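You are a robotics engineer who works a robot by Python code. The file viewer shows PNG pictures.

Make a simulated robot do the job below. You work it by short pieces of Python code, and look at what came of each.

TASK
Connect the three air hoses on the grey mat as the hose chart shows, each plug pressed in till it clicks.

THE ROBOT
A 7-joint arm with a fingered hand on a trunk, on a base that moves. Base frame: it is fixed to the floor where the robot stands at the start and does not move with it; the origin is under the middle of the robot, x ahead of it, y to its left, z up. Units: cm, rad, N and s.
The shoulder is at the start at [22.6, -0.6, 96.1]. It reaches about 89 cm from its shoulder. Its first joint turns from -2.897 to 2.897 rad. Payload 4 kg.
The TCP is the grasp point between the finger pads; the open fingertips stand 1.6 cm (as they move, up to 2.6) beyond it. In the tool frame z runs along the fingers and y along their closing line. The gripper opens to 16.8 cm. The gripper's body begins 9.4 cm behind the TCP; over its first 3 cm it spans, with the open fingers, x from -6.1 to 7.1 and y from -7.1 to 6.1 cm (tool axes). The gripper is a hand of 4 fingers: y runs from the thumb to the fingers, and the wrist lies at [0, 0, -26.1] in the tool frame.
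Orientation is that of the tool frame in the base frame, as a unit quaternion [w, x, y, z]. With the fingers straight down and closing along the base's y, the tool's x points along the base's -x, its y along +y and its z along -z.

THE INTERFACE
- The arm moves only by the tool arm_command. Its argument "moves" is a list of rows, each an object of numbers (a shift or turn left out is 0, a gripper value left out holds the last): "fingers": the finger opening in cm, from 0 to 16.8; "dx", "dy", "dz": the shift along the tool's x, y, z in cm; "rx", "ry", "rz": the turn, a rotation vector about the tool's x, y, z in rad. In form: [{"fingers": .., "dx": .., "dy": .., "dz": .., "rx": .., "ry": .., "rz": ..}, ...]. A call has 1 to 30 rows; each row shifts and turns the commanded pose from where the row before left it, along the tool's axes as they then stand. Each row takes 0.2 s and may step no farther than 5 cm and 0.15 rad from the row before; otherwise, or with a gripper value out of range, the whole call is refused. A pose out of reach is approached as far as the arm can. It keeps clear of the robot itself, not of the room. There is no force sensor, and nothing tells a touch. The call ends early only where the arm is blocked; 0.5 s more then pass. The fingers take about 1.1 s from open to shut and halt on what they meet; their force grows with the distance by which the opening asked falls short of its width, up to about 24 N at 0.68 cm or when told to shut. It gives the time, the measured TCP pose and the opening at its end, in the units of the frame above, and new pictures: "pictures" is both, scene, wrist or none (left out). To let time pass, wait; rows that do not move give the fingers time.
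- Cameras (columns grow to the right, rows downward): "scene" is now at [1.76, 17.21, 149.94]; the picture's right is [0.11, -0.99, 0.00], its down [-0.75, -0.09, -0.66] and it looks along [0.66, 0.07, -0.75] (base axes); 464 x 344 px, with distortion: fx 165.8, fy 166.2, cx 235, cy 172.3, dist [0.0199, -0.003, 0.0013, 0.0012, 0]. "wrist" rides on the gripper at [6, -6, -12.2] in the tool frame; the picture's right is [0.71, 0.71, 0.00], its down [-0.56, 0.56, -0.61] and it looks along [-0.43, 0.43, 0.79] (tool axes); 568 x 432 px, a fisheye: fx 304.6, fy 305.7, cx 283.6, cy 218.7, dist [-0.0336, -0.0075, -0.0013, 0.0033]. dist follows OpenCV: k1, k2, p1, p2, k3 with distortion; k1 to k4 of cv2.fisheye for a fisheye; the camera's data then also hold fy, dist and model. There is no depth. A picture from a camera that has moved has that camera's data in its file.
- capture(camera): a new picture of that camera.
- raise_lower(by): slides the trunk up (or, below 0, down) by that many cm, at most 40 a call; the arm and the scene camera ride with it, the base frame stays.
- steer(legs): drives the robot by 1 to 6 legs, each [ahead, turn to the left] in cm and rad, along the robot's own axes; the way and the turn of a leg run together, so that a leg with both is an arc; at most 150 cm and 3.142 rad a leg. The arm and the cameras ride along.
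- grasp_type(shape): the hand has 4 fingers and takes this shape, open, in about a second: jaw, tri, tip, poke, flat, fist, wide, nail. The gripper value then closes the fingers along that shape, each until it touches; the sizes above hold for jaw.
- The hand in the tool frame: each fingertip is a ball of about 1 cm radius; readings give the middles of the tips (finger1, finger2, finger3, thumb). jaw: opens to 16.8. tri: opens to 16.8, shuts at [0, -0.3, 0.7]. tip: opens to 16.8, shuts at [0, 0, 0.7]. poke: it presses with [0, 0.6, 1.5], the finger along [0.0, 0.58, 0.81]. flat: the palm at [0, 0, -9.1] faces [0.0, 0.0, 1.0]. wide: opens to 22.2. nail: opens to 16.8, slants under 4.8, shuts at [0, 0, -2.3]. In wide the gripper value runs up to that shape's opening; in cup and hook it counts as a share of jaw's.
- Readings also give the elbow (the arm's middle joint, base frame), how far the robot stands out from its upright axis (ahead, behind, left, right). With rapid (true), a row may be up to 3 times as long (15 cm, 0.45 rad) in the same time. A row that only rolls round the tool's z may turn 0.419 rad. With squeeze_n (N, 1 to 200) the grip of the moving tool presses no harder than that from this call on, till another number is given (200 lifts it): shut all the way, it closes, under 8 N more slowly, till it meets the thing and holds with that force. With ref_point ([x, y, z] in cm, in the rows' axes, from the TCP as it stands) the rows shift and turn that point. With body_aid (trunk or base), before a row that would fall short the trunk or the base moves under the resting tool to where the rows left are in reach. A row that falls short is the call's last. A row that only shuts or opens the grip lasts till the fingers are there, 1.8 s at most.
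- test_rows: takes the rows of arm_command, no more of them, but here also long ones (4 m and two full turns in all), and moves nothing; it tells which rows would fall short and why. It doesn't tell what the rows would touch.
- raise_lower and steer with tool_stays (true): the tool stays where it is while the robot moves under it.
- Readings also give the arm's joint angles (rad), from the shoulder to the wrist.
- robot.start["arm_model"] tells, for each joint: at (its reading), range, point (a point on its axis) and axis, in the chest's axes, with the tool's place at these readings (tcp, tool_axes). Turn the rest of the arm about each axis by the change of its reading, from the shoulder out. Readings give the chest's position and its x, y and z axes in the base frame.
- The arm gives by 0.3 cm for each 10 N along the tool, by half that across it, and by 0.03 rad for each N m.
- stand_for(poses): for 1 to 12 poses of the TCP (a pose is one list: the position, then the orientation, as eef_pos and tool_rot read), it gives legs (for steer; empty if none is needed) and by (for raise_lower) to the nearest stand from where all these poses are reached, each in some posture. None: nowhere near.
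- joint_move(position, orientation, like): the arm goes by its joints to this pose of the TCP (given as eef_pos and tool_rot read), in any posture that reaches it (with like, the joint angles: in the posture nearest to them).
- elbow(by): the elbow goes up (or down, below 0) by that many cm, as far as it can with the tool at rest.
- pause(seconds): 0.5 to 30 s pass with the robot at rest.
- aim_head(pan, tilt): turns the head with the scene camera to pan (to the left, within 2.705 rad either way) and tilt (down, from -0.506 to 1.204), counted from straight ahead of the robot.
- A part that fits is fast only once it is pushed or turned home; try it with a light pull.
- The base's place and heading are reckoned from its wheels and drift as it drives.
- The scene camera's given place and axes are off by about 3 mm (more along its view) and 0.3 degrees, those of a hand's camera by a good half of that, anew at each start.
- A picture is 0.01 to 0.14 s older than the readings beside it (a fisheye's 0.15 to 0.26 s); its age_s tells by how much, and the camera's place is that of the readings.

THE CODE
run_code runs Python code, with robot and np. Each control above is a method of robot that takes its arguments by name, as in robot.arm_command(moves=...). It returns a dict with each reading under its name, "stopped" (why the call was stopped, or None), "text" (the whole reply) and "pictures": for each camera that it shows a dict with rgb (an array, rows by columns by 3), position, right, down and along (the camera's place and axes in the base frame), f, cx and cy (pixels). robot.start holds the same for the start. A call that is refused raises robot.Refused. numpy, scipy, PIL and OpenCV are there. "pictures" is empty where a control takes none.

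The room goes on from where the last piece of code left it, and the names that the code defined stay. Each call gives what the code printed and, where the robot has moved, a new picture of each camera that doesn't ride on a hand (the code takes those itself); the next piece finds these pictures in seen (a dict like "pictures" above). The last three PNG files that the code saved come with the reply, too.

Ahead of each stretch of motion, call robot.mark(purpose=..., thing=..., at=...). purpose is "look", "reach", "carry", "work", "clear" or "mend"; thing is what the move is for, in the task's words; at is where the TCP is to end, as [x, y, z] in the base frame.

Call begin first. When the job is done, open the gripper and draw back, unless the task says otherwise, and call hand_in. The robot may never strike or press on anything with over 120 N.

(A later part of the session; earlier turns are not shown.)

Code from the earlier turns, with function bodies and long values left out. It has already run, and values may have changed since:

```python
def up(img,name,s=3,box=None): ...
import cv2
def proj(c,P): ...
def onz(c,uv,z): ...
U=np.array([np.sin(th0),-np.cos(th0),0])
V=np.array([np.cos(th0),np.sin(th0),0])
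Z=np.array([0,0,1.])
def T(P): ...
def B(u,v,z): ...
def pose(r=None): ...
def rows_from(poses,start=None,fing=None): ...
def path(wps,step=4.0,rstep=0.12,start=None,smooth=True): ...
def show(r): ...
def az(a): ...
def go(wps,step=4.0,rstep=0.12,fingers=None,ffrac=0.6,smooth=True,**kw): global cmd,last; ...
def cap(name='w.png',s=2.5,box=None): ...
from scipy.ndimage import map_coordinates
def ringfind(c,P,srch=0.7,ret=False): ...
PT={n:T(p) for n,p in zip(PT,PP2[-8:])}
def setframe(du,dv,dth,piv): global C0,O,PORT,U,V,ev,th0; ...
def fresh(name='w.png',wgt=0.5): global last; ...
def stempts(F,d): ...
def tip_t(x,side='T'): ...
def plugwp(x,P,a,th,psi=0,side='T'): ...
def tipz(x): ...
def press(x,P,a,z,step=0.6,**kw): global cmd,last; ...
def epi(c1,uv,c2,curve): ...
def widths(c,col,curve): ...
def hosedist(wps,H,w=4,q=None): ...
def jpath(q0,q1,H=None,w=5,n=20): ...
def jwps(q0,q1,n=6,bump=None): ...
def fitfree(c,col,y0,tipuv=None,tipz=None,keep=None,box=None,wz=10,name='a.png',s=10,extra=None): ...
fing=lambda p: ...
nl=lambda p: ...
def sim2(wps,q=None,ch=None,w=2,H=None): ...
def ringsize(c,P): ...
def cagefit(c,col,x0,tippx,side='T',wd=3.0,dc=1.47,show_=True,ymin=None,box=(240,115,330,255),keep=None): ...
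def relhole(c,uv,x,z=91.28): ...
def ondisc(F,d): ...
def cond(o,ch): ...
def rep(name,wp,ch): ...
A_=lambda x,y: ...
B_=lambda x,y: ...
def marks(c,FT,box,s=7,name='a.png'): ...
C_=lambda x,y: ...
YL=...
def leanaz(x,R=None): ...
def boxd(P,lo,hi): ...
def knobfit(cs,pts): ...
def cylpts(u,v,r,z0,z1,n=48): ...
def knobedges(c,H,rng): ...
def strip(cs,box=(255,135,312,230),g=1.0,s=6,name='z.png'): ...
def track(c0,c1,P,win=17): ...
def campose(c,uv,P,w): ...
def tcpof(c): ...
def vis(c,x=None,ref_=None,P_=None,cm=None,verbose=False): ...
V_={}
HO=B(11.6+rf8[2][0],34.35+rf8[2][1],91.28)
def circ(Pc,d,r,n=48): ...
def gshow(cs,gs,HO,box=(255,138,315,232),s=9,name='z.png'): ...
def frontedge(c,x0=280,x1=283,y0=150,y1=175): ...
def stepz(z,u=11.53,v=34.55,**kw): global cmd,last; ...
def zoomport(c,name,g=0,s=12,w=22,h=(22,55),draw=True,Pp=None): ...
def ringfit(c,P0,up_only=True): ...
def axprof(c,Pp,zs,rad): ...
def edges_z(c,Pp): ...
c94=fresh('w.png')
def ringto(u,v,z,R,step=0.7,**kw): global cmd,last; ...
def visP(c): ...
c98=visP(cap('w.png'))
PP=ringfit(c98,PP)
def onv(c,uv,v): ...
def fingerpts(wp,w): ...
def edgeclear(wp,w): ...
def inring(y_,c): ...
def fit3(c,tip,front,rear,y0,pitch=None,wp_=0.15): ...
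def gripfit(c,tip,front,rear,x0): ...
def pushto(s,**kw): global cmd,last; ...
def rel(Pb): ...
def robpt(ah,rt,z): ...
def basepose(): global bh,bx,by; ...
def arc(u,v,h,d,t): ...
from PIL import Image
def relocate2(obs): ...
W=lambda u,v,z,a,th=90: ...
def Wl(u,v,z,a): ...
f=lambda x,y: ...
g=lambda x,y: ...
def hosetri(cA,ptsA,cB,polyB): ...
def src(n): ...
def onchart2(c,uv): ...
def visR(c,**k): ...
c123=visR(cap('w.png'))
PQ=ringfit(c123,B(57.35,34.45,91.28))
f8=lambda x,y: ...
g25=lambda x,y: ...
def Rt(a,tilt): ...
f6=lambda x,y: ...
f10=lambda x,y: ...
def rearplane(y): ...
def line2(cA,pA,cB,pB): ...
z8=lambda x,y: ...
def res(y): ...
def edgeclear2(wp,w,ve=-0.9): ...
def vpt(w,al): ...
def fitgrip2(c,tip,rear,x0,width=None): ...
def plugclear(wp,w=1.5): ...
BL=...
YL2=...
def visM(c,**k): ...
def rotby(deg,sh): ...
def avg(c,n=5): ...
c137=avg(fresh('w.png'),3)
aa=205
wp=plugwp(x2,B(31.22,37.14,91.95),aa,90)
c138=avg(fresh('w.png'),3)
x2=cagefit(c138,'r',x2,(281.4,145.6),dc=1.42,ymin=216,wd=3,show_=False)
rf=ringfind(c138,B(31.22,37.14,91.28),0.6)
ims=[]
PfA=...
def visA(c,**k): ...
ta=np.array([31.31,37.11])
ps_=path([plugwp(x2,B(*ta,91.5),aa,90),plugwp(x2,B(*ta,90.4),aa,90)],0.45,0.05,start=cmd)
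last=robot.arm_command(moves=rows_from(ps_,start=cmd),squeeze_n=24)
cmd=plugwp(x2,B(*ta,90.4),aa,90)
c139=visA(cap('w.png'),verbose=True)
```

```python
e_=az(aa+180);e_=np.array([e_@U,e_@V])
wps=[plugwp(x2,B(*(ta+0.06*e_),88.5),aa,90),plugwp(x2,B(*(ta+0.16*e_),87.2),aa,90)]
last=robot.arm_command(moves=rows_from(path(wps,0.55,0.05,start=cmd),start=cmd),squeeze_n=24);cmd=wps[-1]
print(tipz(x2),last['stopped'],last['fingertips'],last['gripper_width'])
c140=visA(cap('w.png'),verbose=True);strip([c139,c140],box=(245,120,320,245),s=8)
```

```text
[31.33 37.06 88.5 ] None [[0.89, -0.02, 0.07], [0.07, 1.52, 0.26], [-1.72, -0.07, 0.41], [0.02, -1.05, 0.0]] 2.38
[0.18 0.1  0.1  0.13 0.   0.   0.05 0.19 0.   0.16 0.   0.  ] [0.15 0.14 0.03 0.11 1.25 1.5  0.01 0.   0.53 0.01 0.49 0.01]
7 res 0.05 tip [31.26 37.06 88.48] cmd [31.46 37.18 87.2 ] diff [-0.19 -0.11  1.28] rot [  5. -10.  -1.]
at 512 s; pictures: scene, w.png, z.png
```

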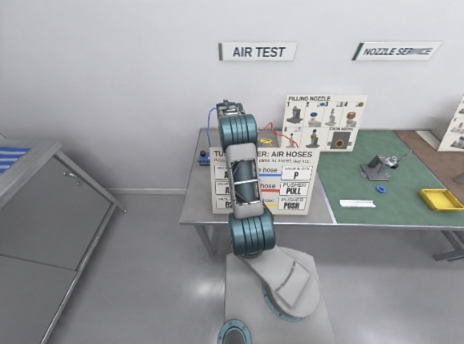

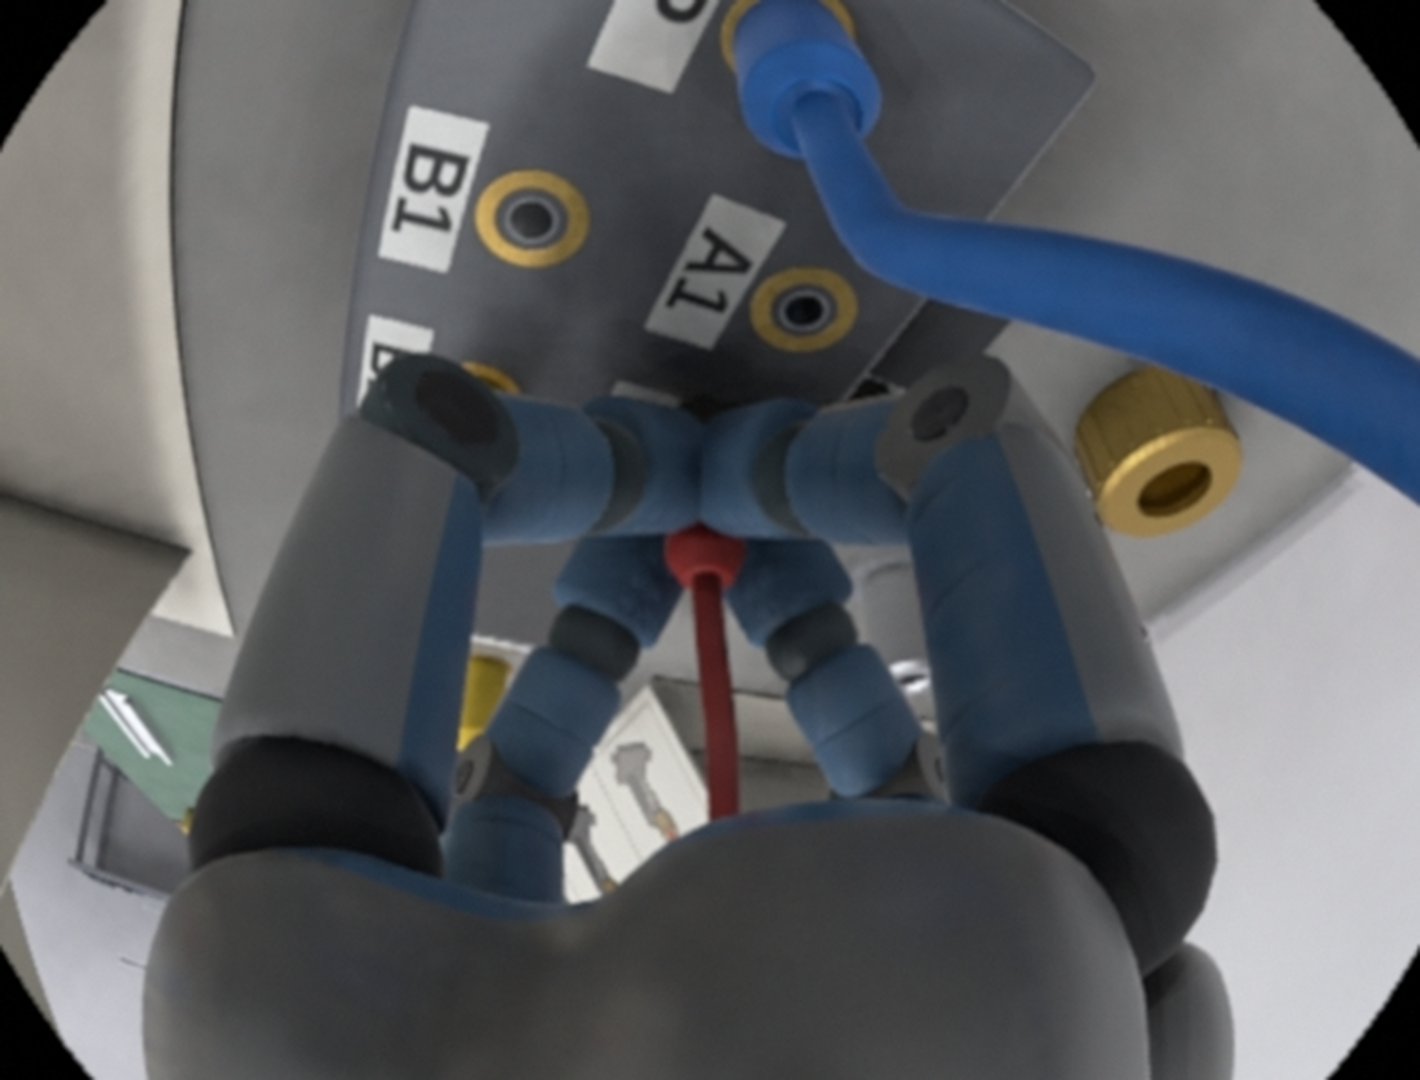

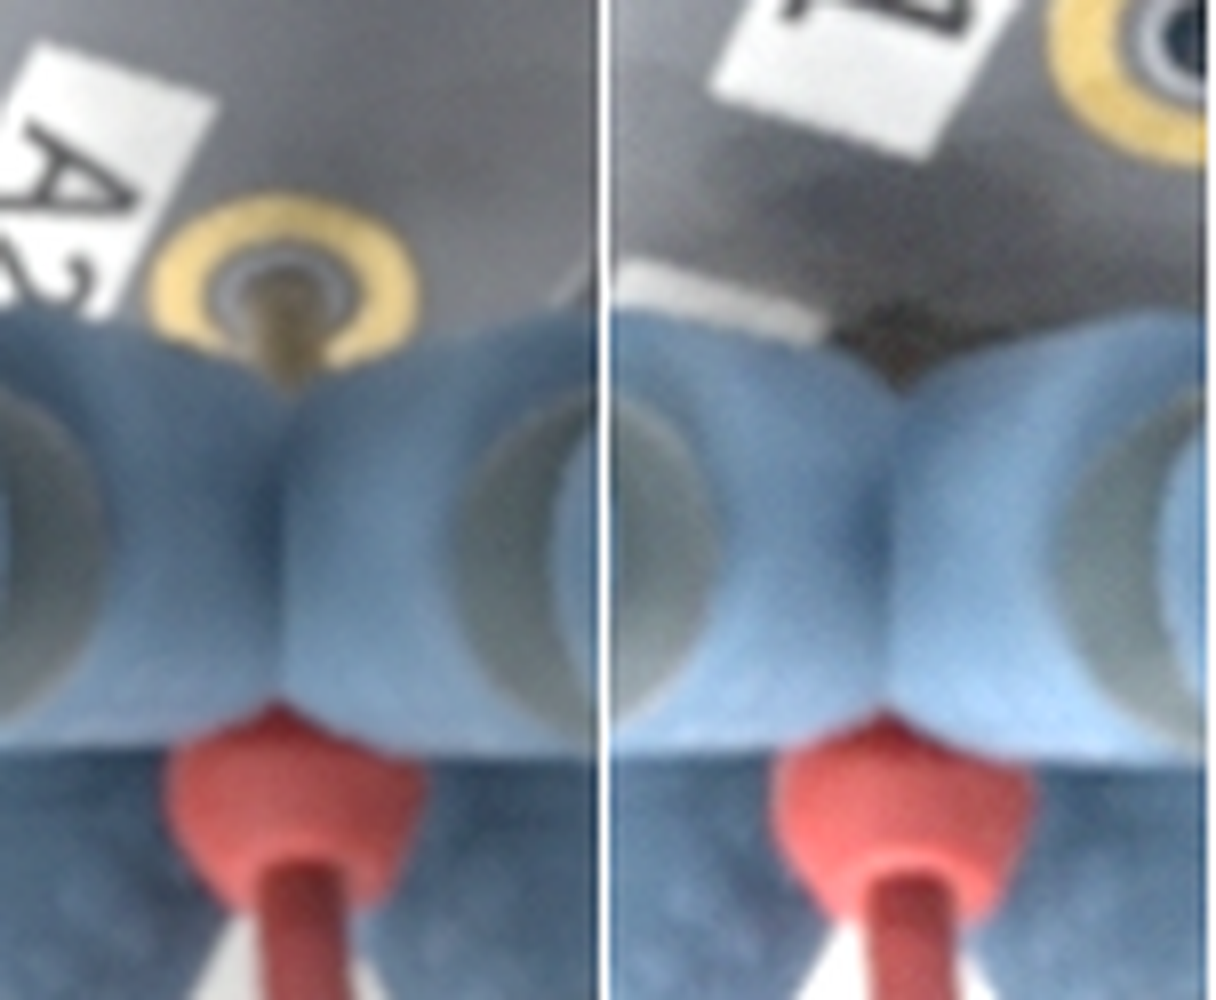

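```python
PfA=[p for i,p in enumerate(PfA) if i not in (4,5,8,10)]
robot.mark(purpose='work',thing='light pull on the red plug in A2',at=[float(v) for v in plugwp(x2,B(*ta,88.72),aa,90)[0]])
wp=plugwp(x2,B(*(ta-0.03*e_),88.72),aa,90)
last=robot.arm_command(moves=rows_from(path([wp],0.6,0.05,start=cmd),start=cmd));cmd=wp
print(tipz(x2),last['stopped'],last['fingertips'])
c141=visA(cap('w.png'),verbose=True);strip([c140,c141],box=(245,120,320,245),s=8)
```

```text
[31.34 36.99 88.69] None [[0.89, -0.02, 0.07], [0.07, 1.52, 0.26], [-1.72, -0.07, 0.41], [-0.01, -1.02, 0.04]]
[0.16 0.06 0.12 0.14 0.03 0.24 0.2  0.  ] [0.14 0.13 0.03 0.11 0.01 0.   0.02 0.01]
7 res 0.07 tip [31.26 37.   88.54] cmd [31.28 37.1  88.72] diff [-0.03 -0.1  -0.18] rot [ 1.  0. -1.]
at 513 s; pictures: scene, w.png, z.png
```

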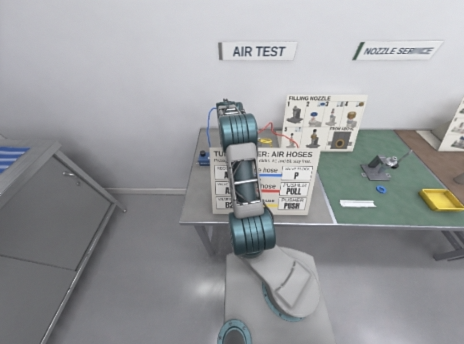

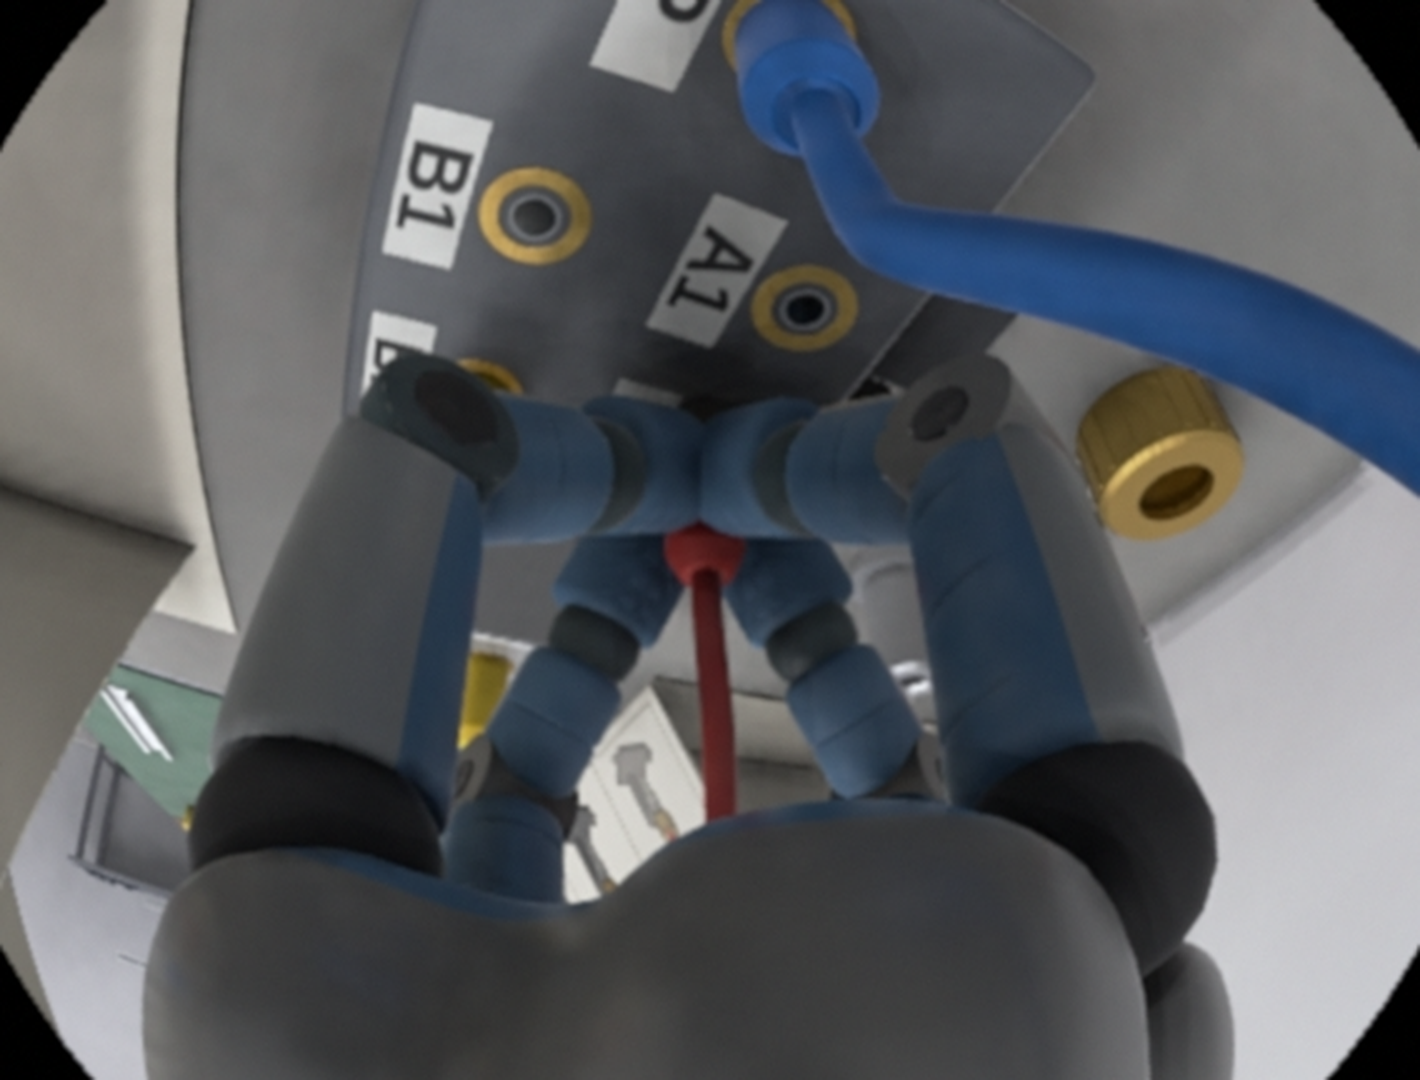

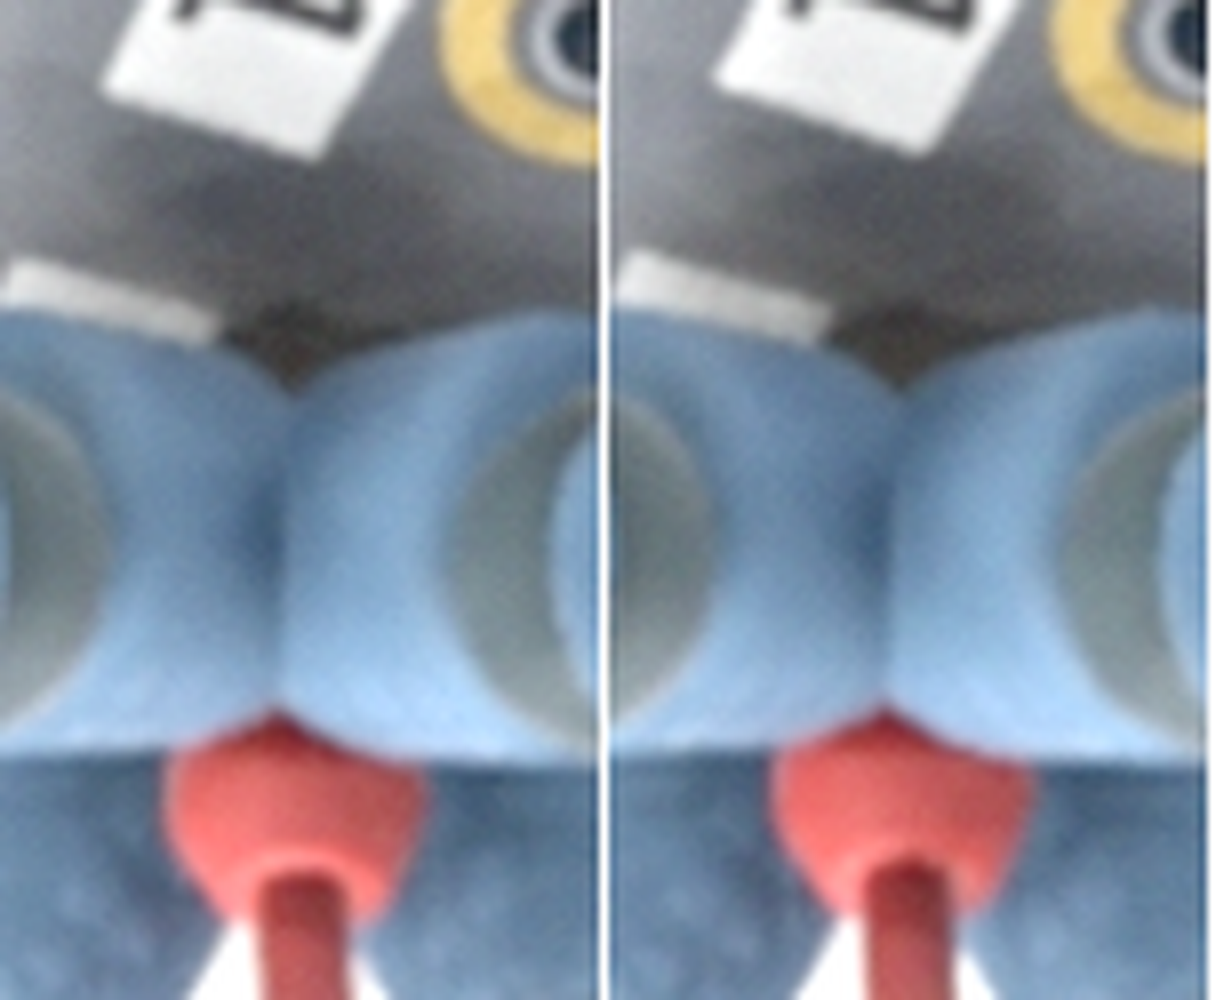

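```python
wp=plugwp(x2,B(ta[0]-0.02,ta[1]-0.05,88.48),aa,90)
print([(w,plugclear(wp,w)['B2']) for w in (2.6,2.9,3.2)])
robot.mark(purpose='clear',thing='red plug in valve A2',at=[float(v) for v in wp[0]+10*Z])
last=robot.arm_command(moves=rows_from([wp],start=cmd)+[{'fingers':2.95}],squeeze_n=200);cmd=wp
show(last);print(last['fingertips'])
c142=visA(avg(cap('w.png'),3))
PA=ringfit(c142,B(31.35,37.04,91.28));print(T(PA),edges_z(c142,PA),edges_z(c142,B(31.35,37.04,91.28)))
gshow([c123,c142],[0.0,0.0],PA) if False else gshow([c142],[0.0],B(31.35,37.04,91.28),box=(255,145,315,245))
```

```text
[(2.6, '0.5 dist'), (2.9, '0.5 dist'), (3.2, '0.4 dist')]
t 513.9 stopped None tcp [67.75 62.34 93.02] T [30.85 36.95 93.02] w 2.82 q [-0.812, 0.625, 0.714, 1.347, 0.504, 0.944, 0.126] elbowT [ 25.4    7.13 127.96] trunk [-58.9, 0.1]
[[1.19, 0.06, 0.06], [0.04, 1.81, 0.39], [-1.95, 0.0, 0.51], [-0.03, -1.28, 0.15]]
7 res 0.10 tip [31.25 37.   88.58] cmd [31.29 37.06 88.48] diff [-0.04 -0.06  0.1 ] rot [ 2.  0. -2.]
[31.95 37.08 91.28] [('front(R)', -0.32), ('front(hue)', -0.09), ('cone', 2.1), ('root', 2.72)] [('front(R)', -0.04), ('front(hue)', -0.35), ('cone', 2.49), ('root', 3.05)]
at 514 s; pictures: scene, w.png, z.png
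```

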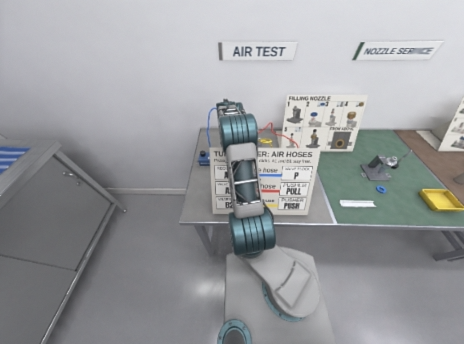

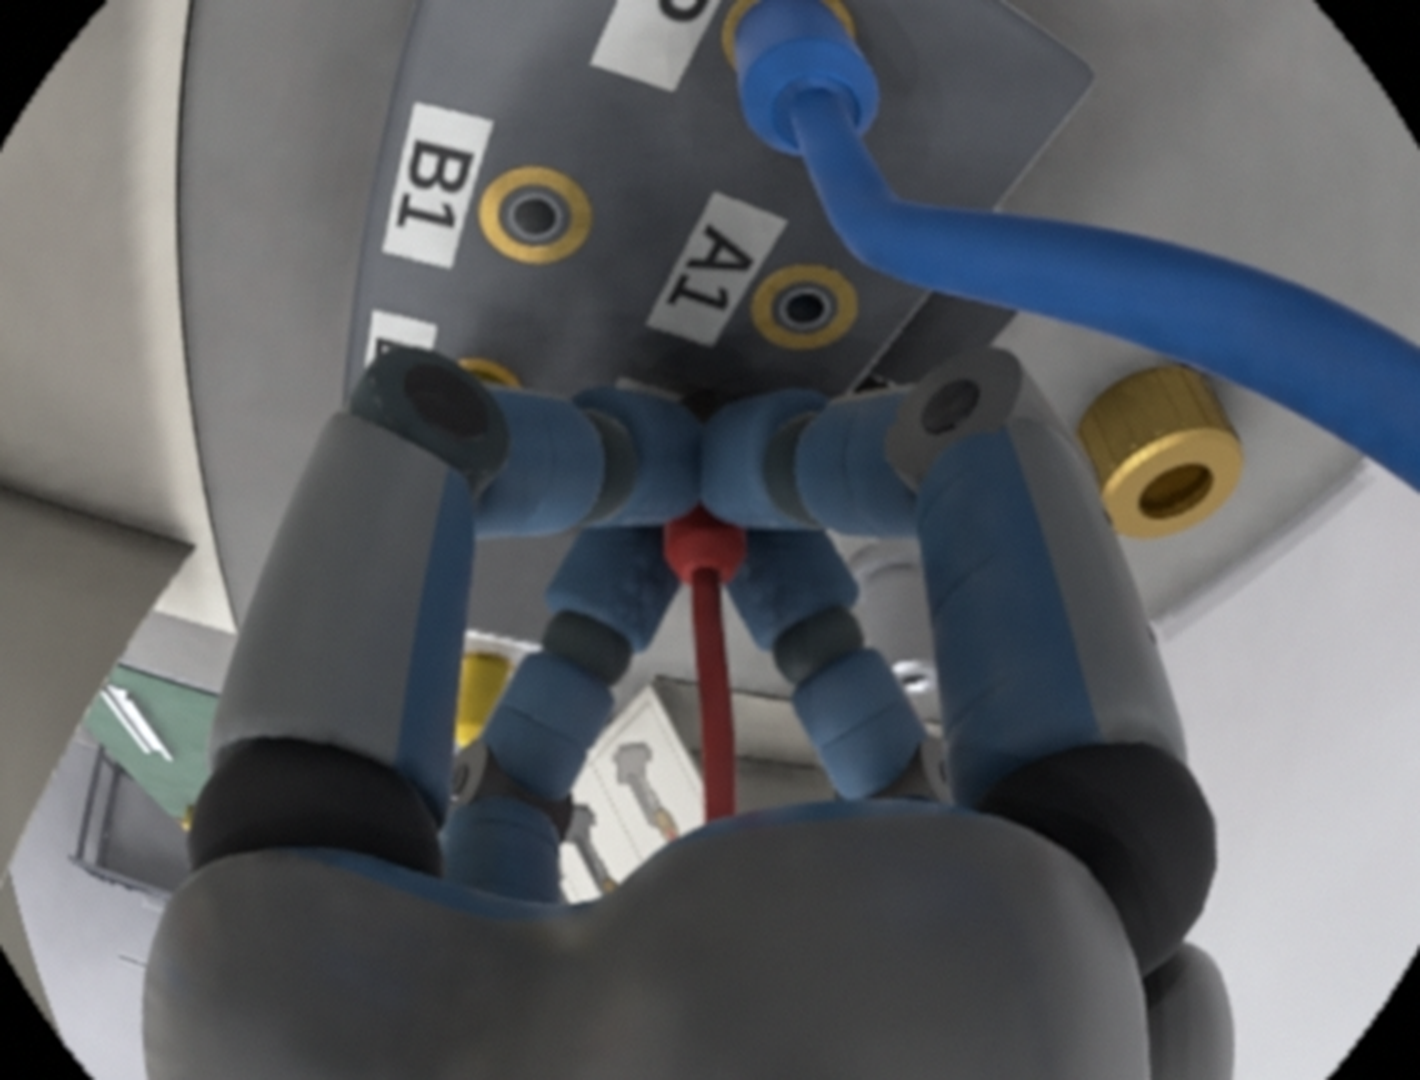

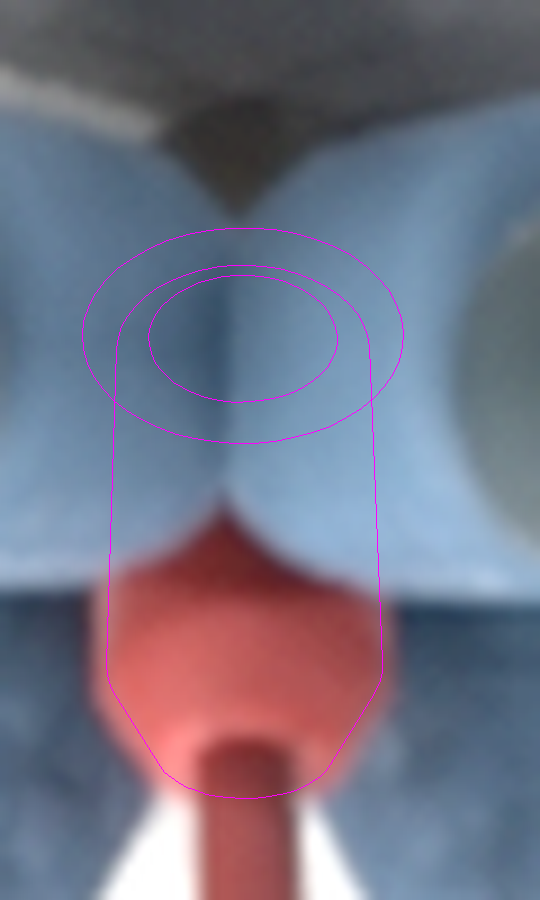

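```python
print([(w,plugclear(cmd,w)['B2']) for w in (3.5,3.8,4.2)])
last=robot.arm_command(moves=[{'fingers':3.8}]);show(last);print(last['fingertips'])
c143=visA(avg(cap('w.png'),3))
PA=ringfit(c143,B(31.35,37.04,91.28));print(T(PA),edges_z(c143,PA),edges_z(c143,B(31.35,37.04,91.28)))
gshow([c143],[0.0],PA,box=(255,145,315,245))
```

```text
[(3.5, '0.4 dist'), (3.8, '0.4 dist'), (4.2, '0.3 dist')]
t 514.9 stopped None tcp [67.77 62.12 93.59] T [31.05 36.87 93.59] w 3.86 q [-0.812, 0.625, 0.707, 1.346, 0.506, 0.949, 0.124] elbowT [ 25.45   7.09 128.12] trunk [-58.9, 0.1]
[[2.74, 0.07, 0.58], [-0.05, 2.78, 0.62], [-2.73, -0.04, 0.77], [0.01, -2.63, 0.61]]
5 res 0.07 tip [31.48 37.03 88.79] cmd [31.29 37.06 88.48] diff [ 0.19 -0.03  0.31] rot [  9.   3. -10.]
[31.37 37.02 91.28] [('front(R)', 0.02), ('front(hue)', 0.16), ('cone', 2.54), ('root', 3.03)] [('front(R)', 0.03), ('front(hue)', 0.18), ('cone', 2.54), ('root', 3.04)]
at 515 s; pictures: scene, w.png, z.png
```

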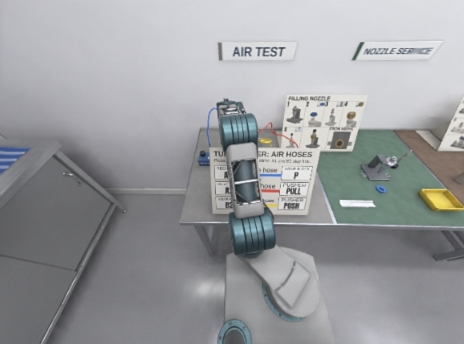

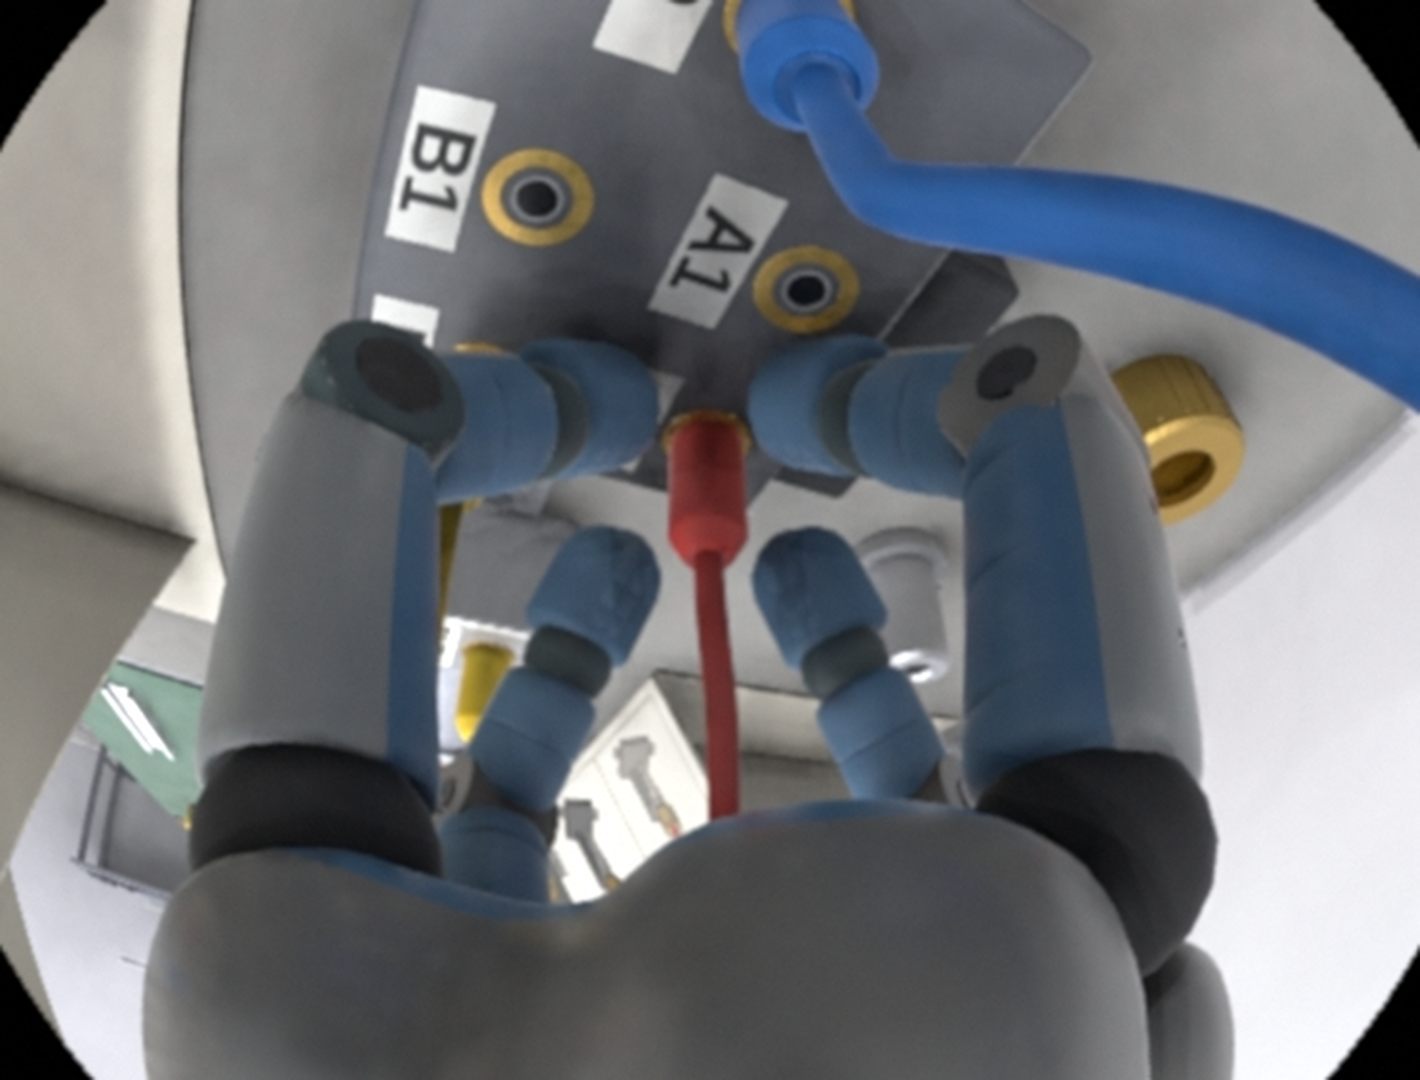

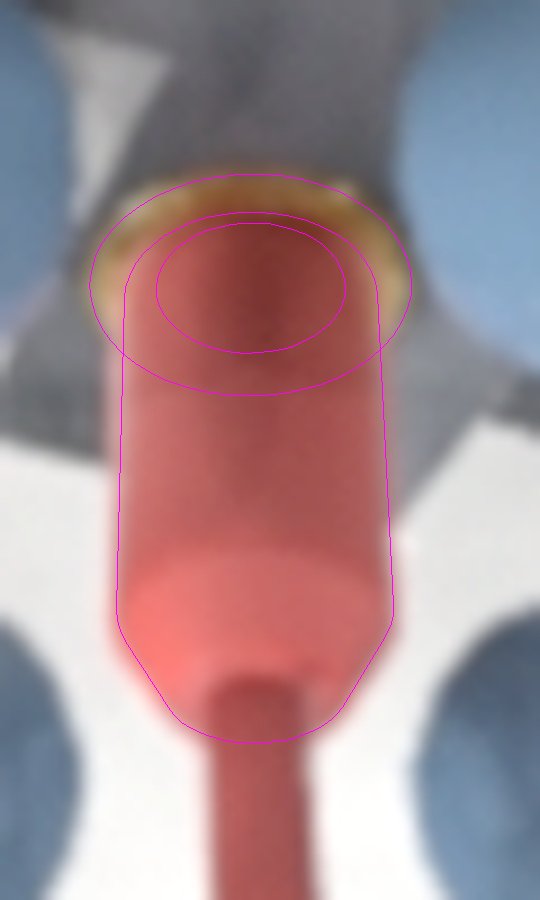

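```python
def rect(c,Pp,name=None,zs=np.arange(3.6,-1.0,-0.0125),xs=np.arange(-1.4,1.4,0.0125)):
    d=c['position']-Pp;d[2]=0;d/=np.linalg.norm(d);l=np.cross(Z,d);XX,ZZ=np.meshgrid(xs,zs)
    uv=proj(c,Pp+XX.reshape(-1,1)*l+ZZ.reshape(-1,1)*Z+0.7*d).astype(np.float32).reshape(len(zs),len(xs),2)
    im=cv2.remap(c['rgb'],uv[...,0],uv[...,1],cv2.INTER_CUBIC).astype(float);im=(255*np.clip(im/np.percentile(im,99),0,1)**0.7).astype(np.uint8)
    for z in (0,2.45,2.95): im[np.abs(zs-z).argmin(),::6]=(0,255,255)
    v=c['position']-Pp;print('elev %.0f dist %.1f'%(np.degrees(np.arcsin(v[2]/np.linalg.norm(v))),np.linalg.norm(v)));return im
PQ=ringfit(c123,PQ);print(edges_z(c123,PQ))
PB=ringfit(c138,B(31.35,32.0,91.28))
ims=[rect(c123,PQ),rect(c143,PA),rect(c138,PB)]
up(np.concatenate(ims,1),'b.png',2)
for c_,P_ in ((c123,PQ),(c143,PA)):
    d=c_['position']-P_;d[2]=0;d/=np.linalg.norm(d)
    zs=np.arange(-0.6,0.5,0.05);uv=proj(c_,P_+0.76*d+zs[:,None]*Z)
    print(np.array([[map_coordinates(c_['rgb'][...,k].astype(float),[uv[:,1],uv[:,0]],order=1) for k in range(3)]]).round().astype(int)[0])
```

```text
[('front(R)', -0.1), ('front(hue)', 0.1), ('cone', 2.45), ('root', 3.0)]
elev 49 dist 16.6
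elev 44 dist 16.6
elev 52 dist 18.4
[[102 101 101  99  96  90  84  80  80  81  79  75  66  60  54  55  57  59  61  64  64  65]
 [ 97  96  95  91  87  79  71  65  63  62  58  52  40  30  21  19  19  20  21  22  22  23]
 [100  98  96  90  82  69  56  45  40  37  34  30  22  17  13  14  16  18  19  20  20  21]]
[[39 39 39 38 38 38 41 45 51 55 57 58 57 55 54 51 52 54 54 54 54 55]
 [36 36 36 34 33 31 31 32 32 33 32 31 29 25 22 18 16 16 17 17 17 17]
 [39 38 38 36 34 31 28 25 23 20 17 15 15 14 13 12 13 14 14 15 15 14]]
at 515 s; pictures: b.png
```

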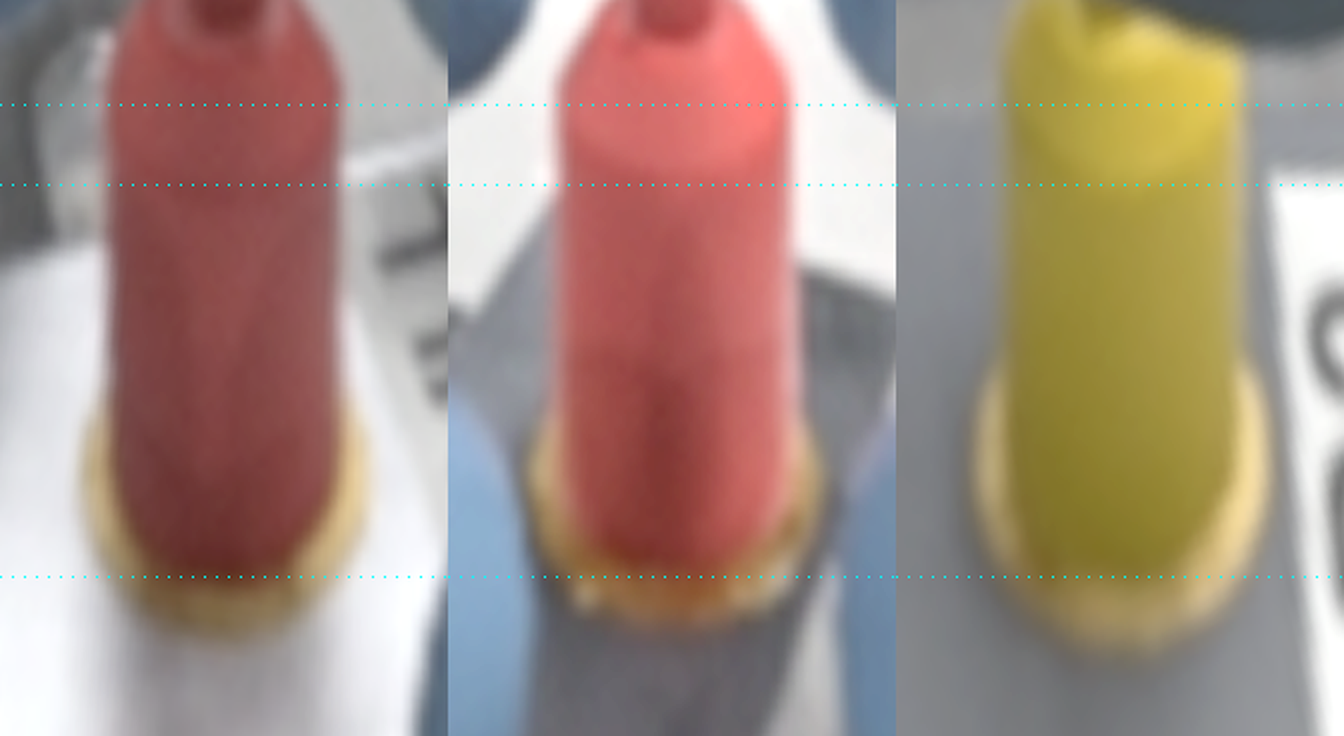

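```python
ims=[]
for nm,c_,P_ in (('P proud',c94,PP),('P flush',c98,PP),('AIR',V_['c91'],HO),('A2',c143,PA)):
    P_=ringfit(c_,P_);print(nm,edges_z(c_,P_));ims.append(rect(c_,P_))
up(np.concatenate(ims,1),'b.png',1.6)
print(T(pose()[0])-T(cmd[0]))
```

```text
P proud [('front(R)', 0.1), ('front(hue)', 0.15), ('cone', 2.51), ('root', 3.05)]
elev 45 dist 16.6
P flush [('front(R)', -0.0), ('front(hue)', 0.07), ('cone', 2.53), ('root', 3.02)]
elev 45 dist 16.6
AIR [('front(R)', -0.0), ('front(hue)', 0.02), ('cone', 2.47), ('root', 3.01)]
elev 43 dist 16.6
A2 [('front(R)', 0.02), ('front(hue)', 0.16), ('cone', 2.54), ('root', 3.03)]
elev 44 dist 16.6
[0.25 0.04 0.49]
at 515 s; pictures: b.png
```

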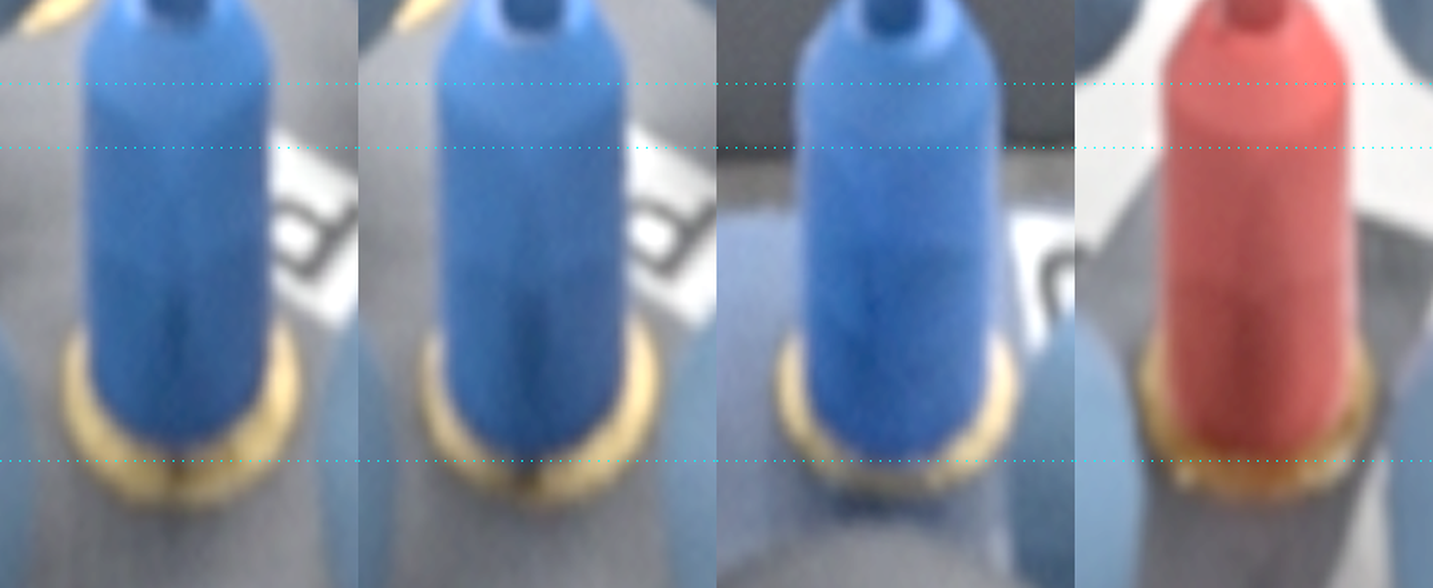

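```python
P0_=B(31.35,37.04,91.28)
def rootz(c,Pp):
    zs=np.arange(2.3,3.7,0.01);a=axprof(c,Pp,zs,0.27);gr=-np.gradient(a[:,0]);m=(zs>2.7)&(zs<3.4);w=np.maximum(gr*m-0.4*(gr*m).max(),0);return round(float(w@zs/w.sum()),3)
for nm,c_ in (('pressed',c140),('pulled',c141),('slack',c142),('free',c143)):
    d=[ringfind(c_,B(*PT[n][:2],91.28)+0.12*U-0.09*V,0.5)[2] for n in ('A1','B1')]
    print(nm,rootz(c_,P0_),edges_z(c_,P0_)[2:],np.round(d,2).tolist())
def band(c,Pp):
    dc=c['position']-Pp;dc[2]=0;dc/=np.linalg.norm(dc);sd=np.cross(Z,dc);out=[];rs=np.arange(0.3,1.4,0.01)
    for a_ in (-50,-35,-20,20,35,50):
        e=np.cos(np.radians(a_))*dc+np.sin(np.radians(a_))*sd;uv=proj(c,Pp+rs[:,None]*e);im=c['rgb'].astype(float)
        G=map_coordinates(im[...,1],[uv[:,1],uv[:,0]],order=3);Bc=map_coordinates(im[...,2],[uv[:,1],uv[:,0]],order=3);g=G-Bc
        pk=g.argmax();lo=(g[:10].mean()+g[pk])/2;hi=(g[-10:].mean()+g[pk])/2
        out.append((round(rs[:pk][np.where(g[:pk]<lo)[0][-1]],2),round(rs[pk:][np.where(g[pk:]<hi)[0][0]],2)))
    o=np.array(out);print(o.T,'mean width %.3f'%(o[:,1]-o[:,0]).mean())
for nm,c_,P_ in (('P proud',c94,PP),('P flush',c98,PP),('AIR',V_['c91'],HO),('PULL',c123,PQ),('A2',c143,PA)):
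    print(nm);band(c_,ringfit(c_,P_))
```

```text
pressed 3.063 [('cone', 2.58), ('root', 3.06)] [[0.01, 0.01], [0.0, 0.0]]
pulled 3.036 [('cone', 2.6), ('root', 3.03)] [[0.01, 0.01], [0.0, 0.0]]
slack 3.048 [('cone', 2.49), ('root', 3.05)] [[0.01, 0.01], [0.0, 0.0]]
free 3.036 [('cone', 2.54), ('root', 3.04)] [[0.03, 0.01], [-0.0, 0.0]]
P proud
[[0.68 0.67 0.65 0.63 0.63 0.64]
 [1.   1.02 1.03 1.03 1.   1.02]] mean width 0.367
P flush
[[0.74 0.73 0.72 0.68 0.67 0.67]
 [1.02 1.01 1.   1.   0.99 1.02]] mean width 0.305
AIR
[[0.73 0.72 0.71 0.72 0.7  0.72]
 [1.01 1.01 0.98 1.   1.   1.  ]] mean width 0.283
PULL
[[0.75 0.75 0.74 0.73 0.73 0.73]
 [1.   1.02 1.03 1.03 1.01 0.99]] mean width 0.275
A2
[[0.71 0.7  0.68 0.71 0.7  0.7 ]
 [1.06 1.04 1.01 1.01 1.03 1.03]] mean width 0.330
at 515 s; pictures: none, as the robot has not moved
```

```python
ims=[]
for c_ in (c138,c143):
    Pp=B(43.3+0.12,34.41+0.0,91.28);print(edges_z(c_,Pp));ims.append(rect(c_,Pp,zs=np.arange(3.6,-1.8,-0.0125),xs=np.arange(-2.2,2.2,0.0125)))
up(np.concatenate(ims,1),'b.png',1.8)
upw=[(cmd[0]+3.8*Z,cmd[1])]
q=sim2(upw,H=[YL2,BL],w=4)
go(upw,step=1.3,rstep=0.08)
c144=avg(fresh('w.png'),5)
```

```text
[('front(R)', -0.03), ('front(hue)', 0.41), ('cone', 2.57), ('root', 3.13)]
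elev 32 dist 27.6
[('front(R)', -0.1), ('front(hue)', 0.28), ('cone', 2.3), ('root', 3.26)]
elev 26 dist 25.8
[30.8 36.8 96.9] q [-0.78  0.57  0.67  1.29  0.6   1.04  0.04] err 0.00 marg 0.87 sv 6.0 dq 0.05 [(0.5, 'hose', 'prox'), (2.4, 'valve', 'dist'), (5.7, 'chart1', 'J5')]
t 516.2 stopped None tcp [67.57 62.35 96.91] T [30.76 36.79 96.91] w 3.77 q [-0.778, 0.569, 0.661, 1.302, 0.59, 1.033, 0.049] elbowT [ 25.82   6.61 129.  ] trunk [-58.9, 0.1]
  errT [-0.04 -0.05  0.01] [-1. -0.  3.] tips [[2.86, 0.05, 0.71], [-0.05, 2.78, 0.62], [-2.73, -0.04, 0.77], [-0.02, -2.95, 0.71]]
at 517 s; pictures: scene, b.png, w.png
```

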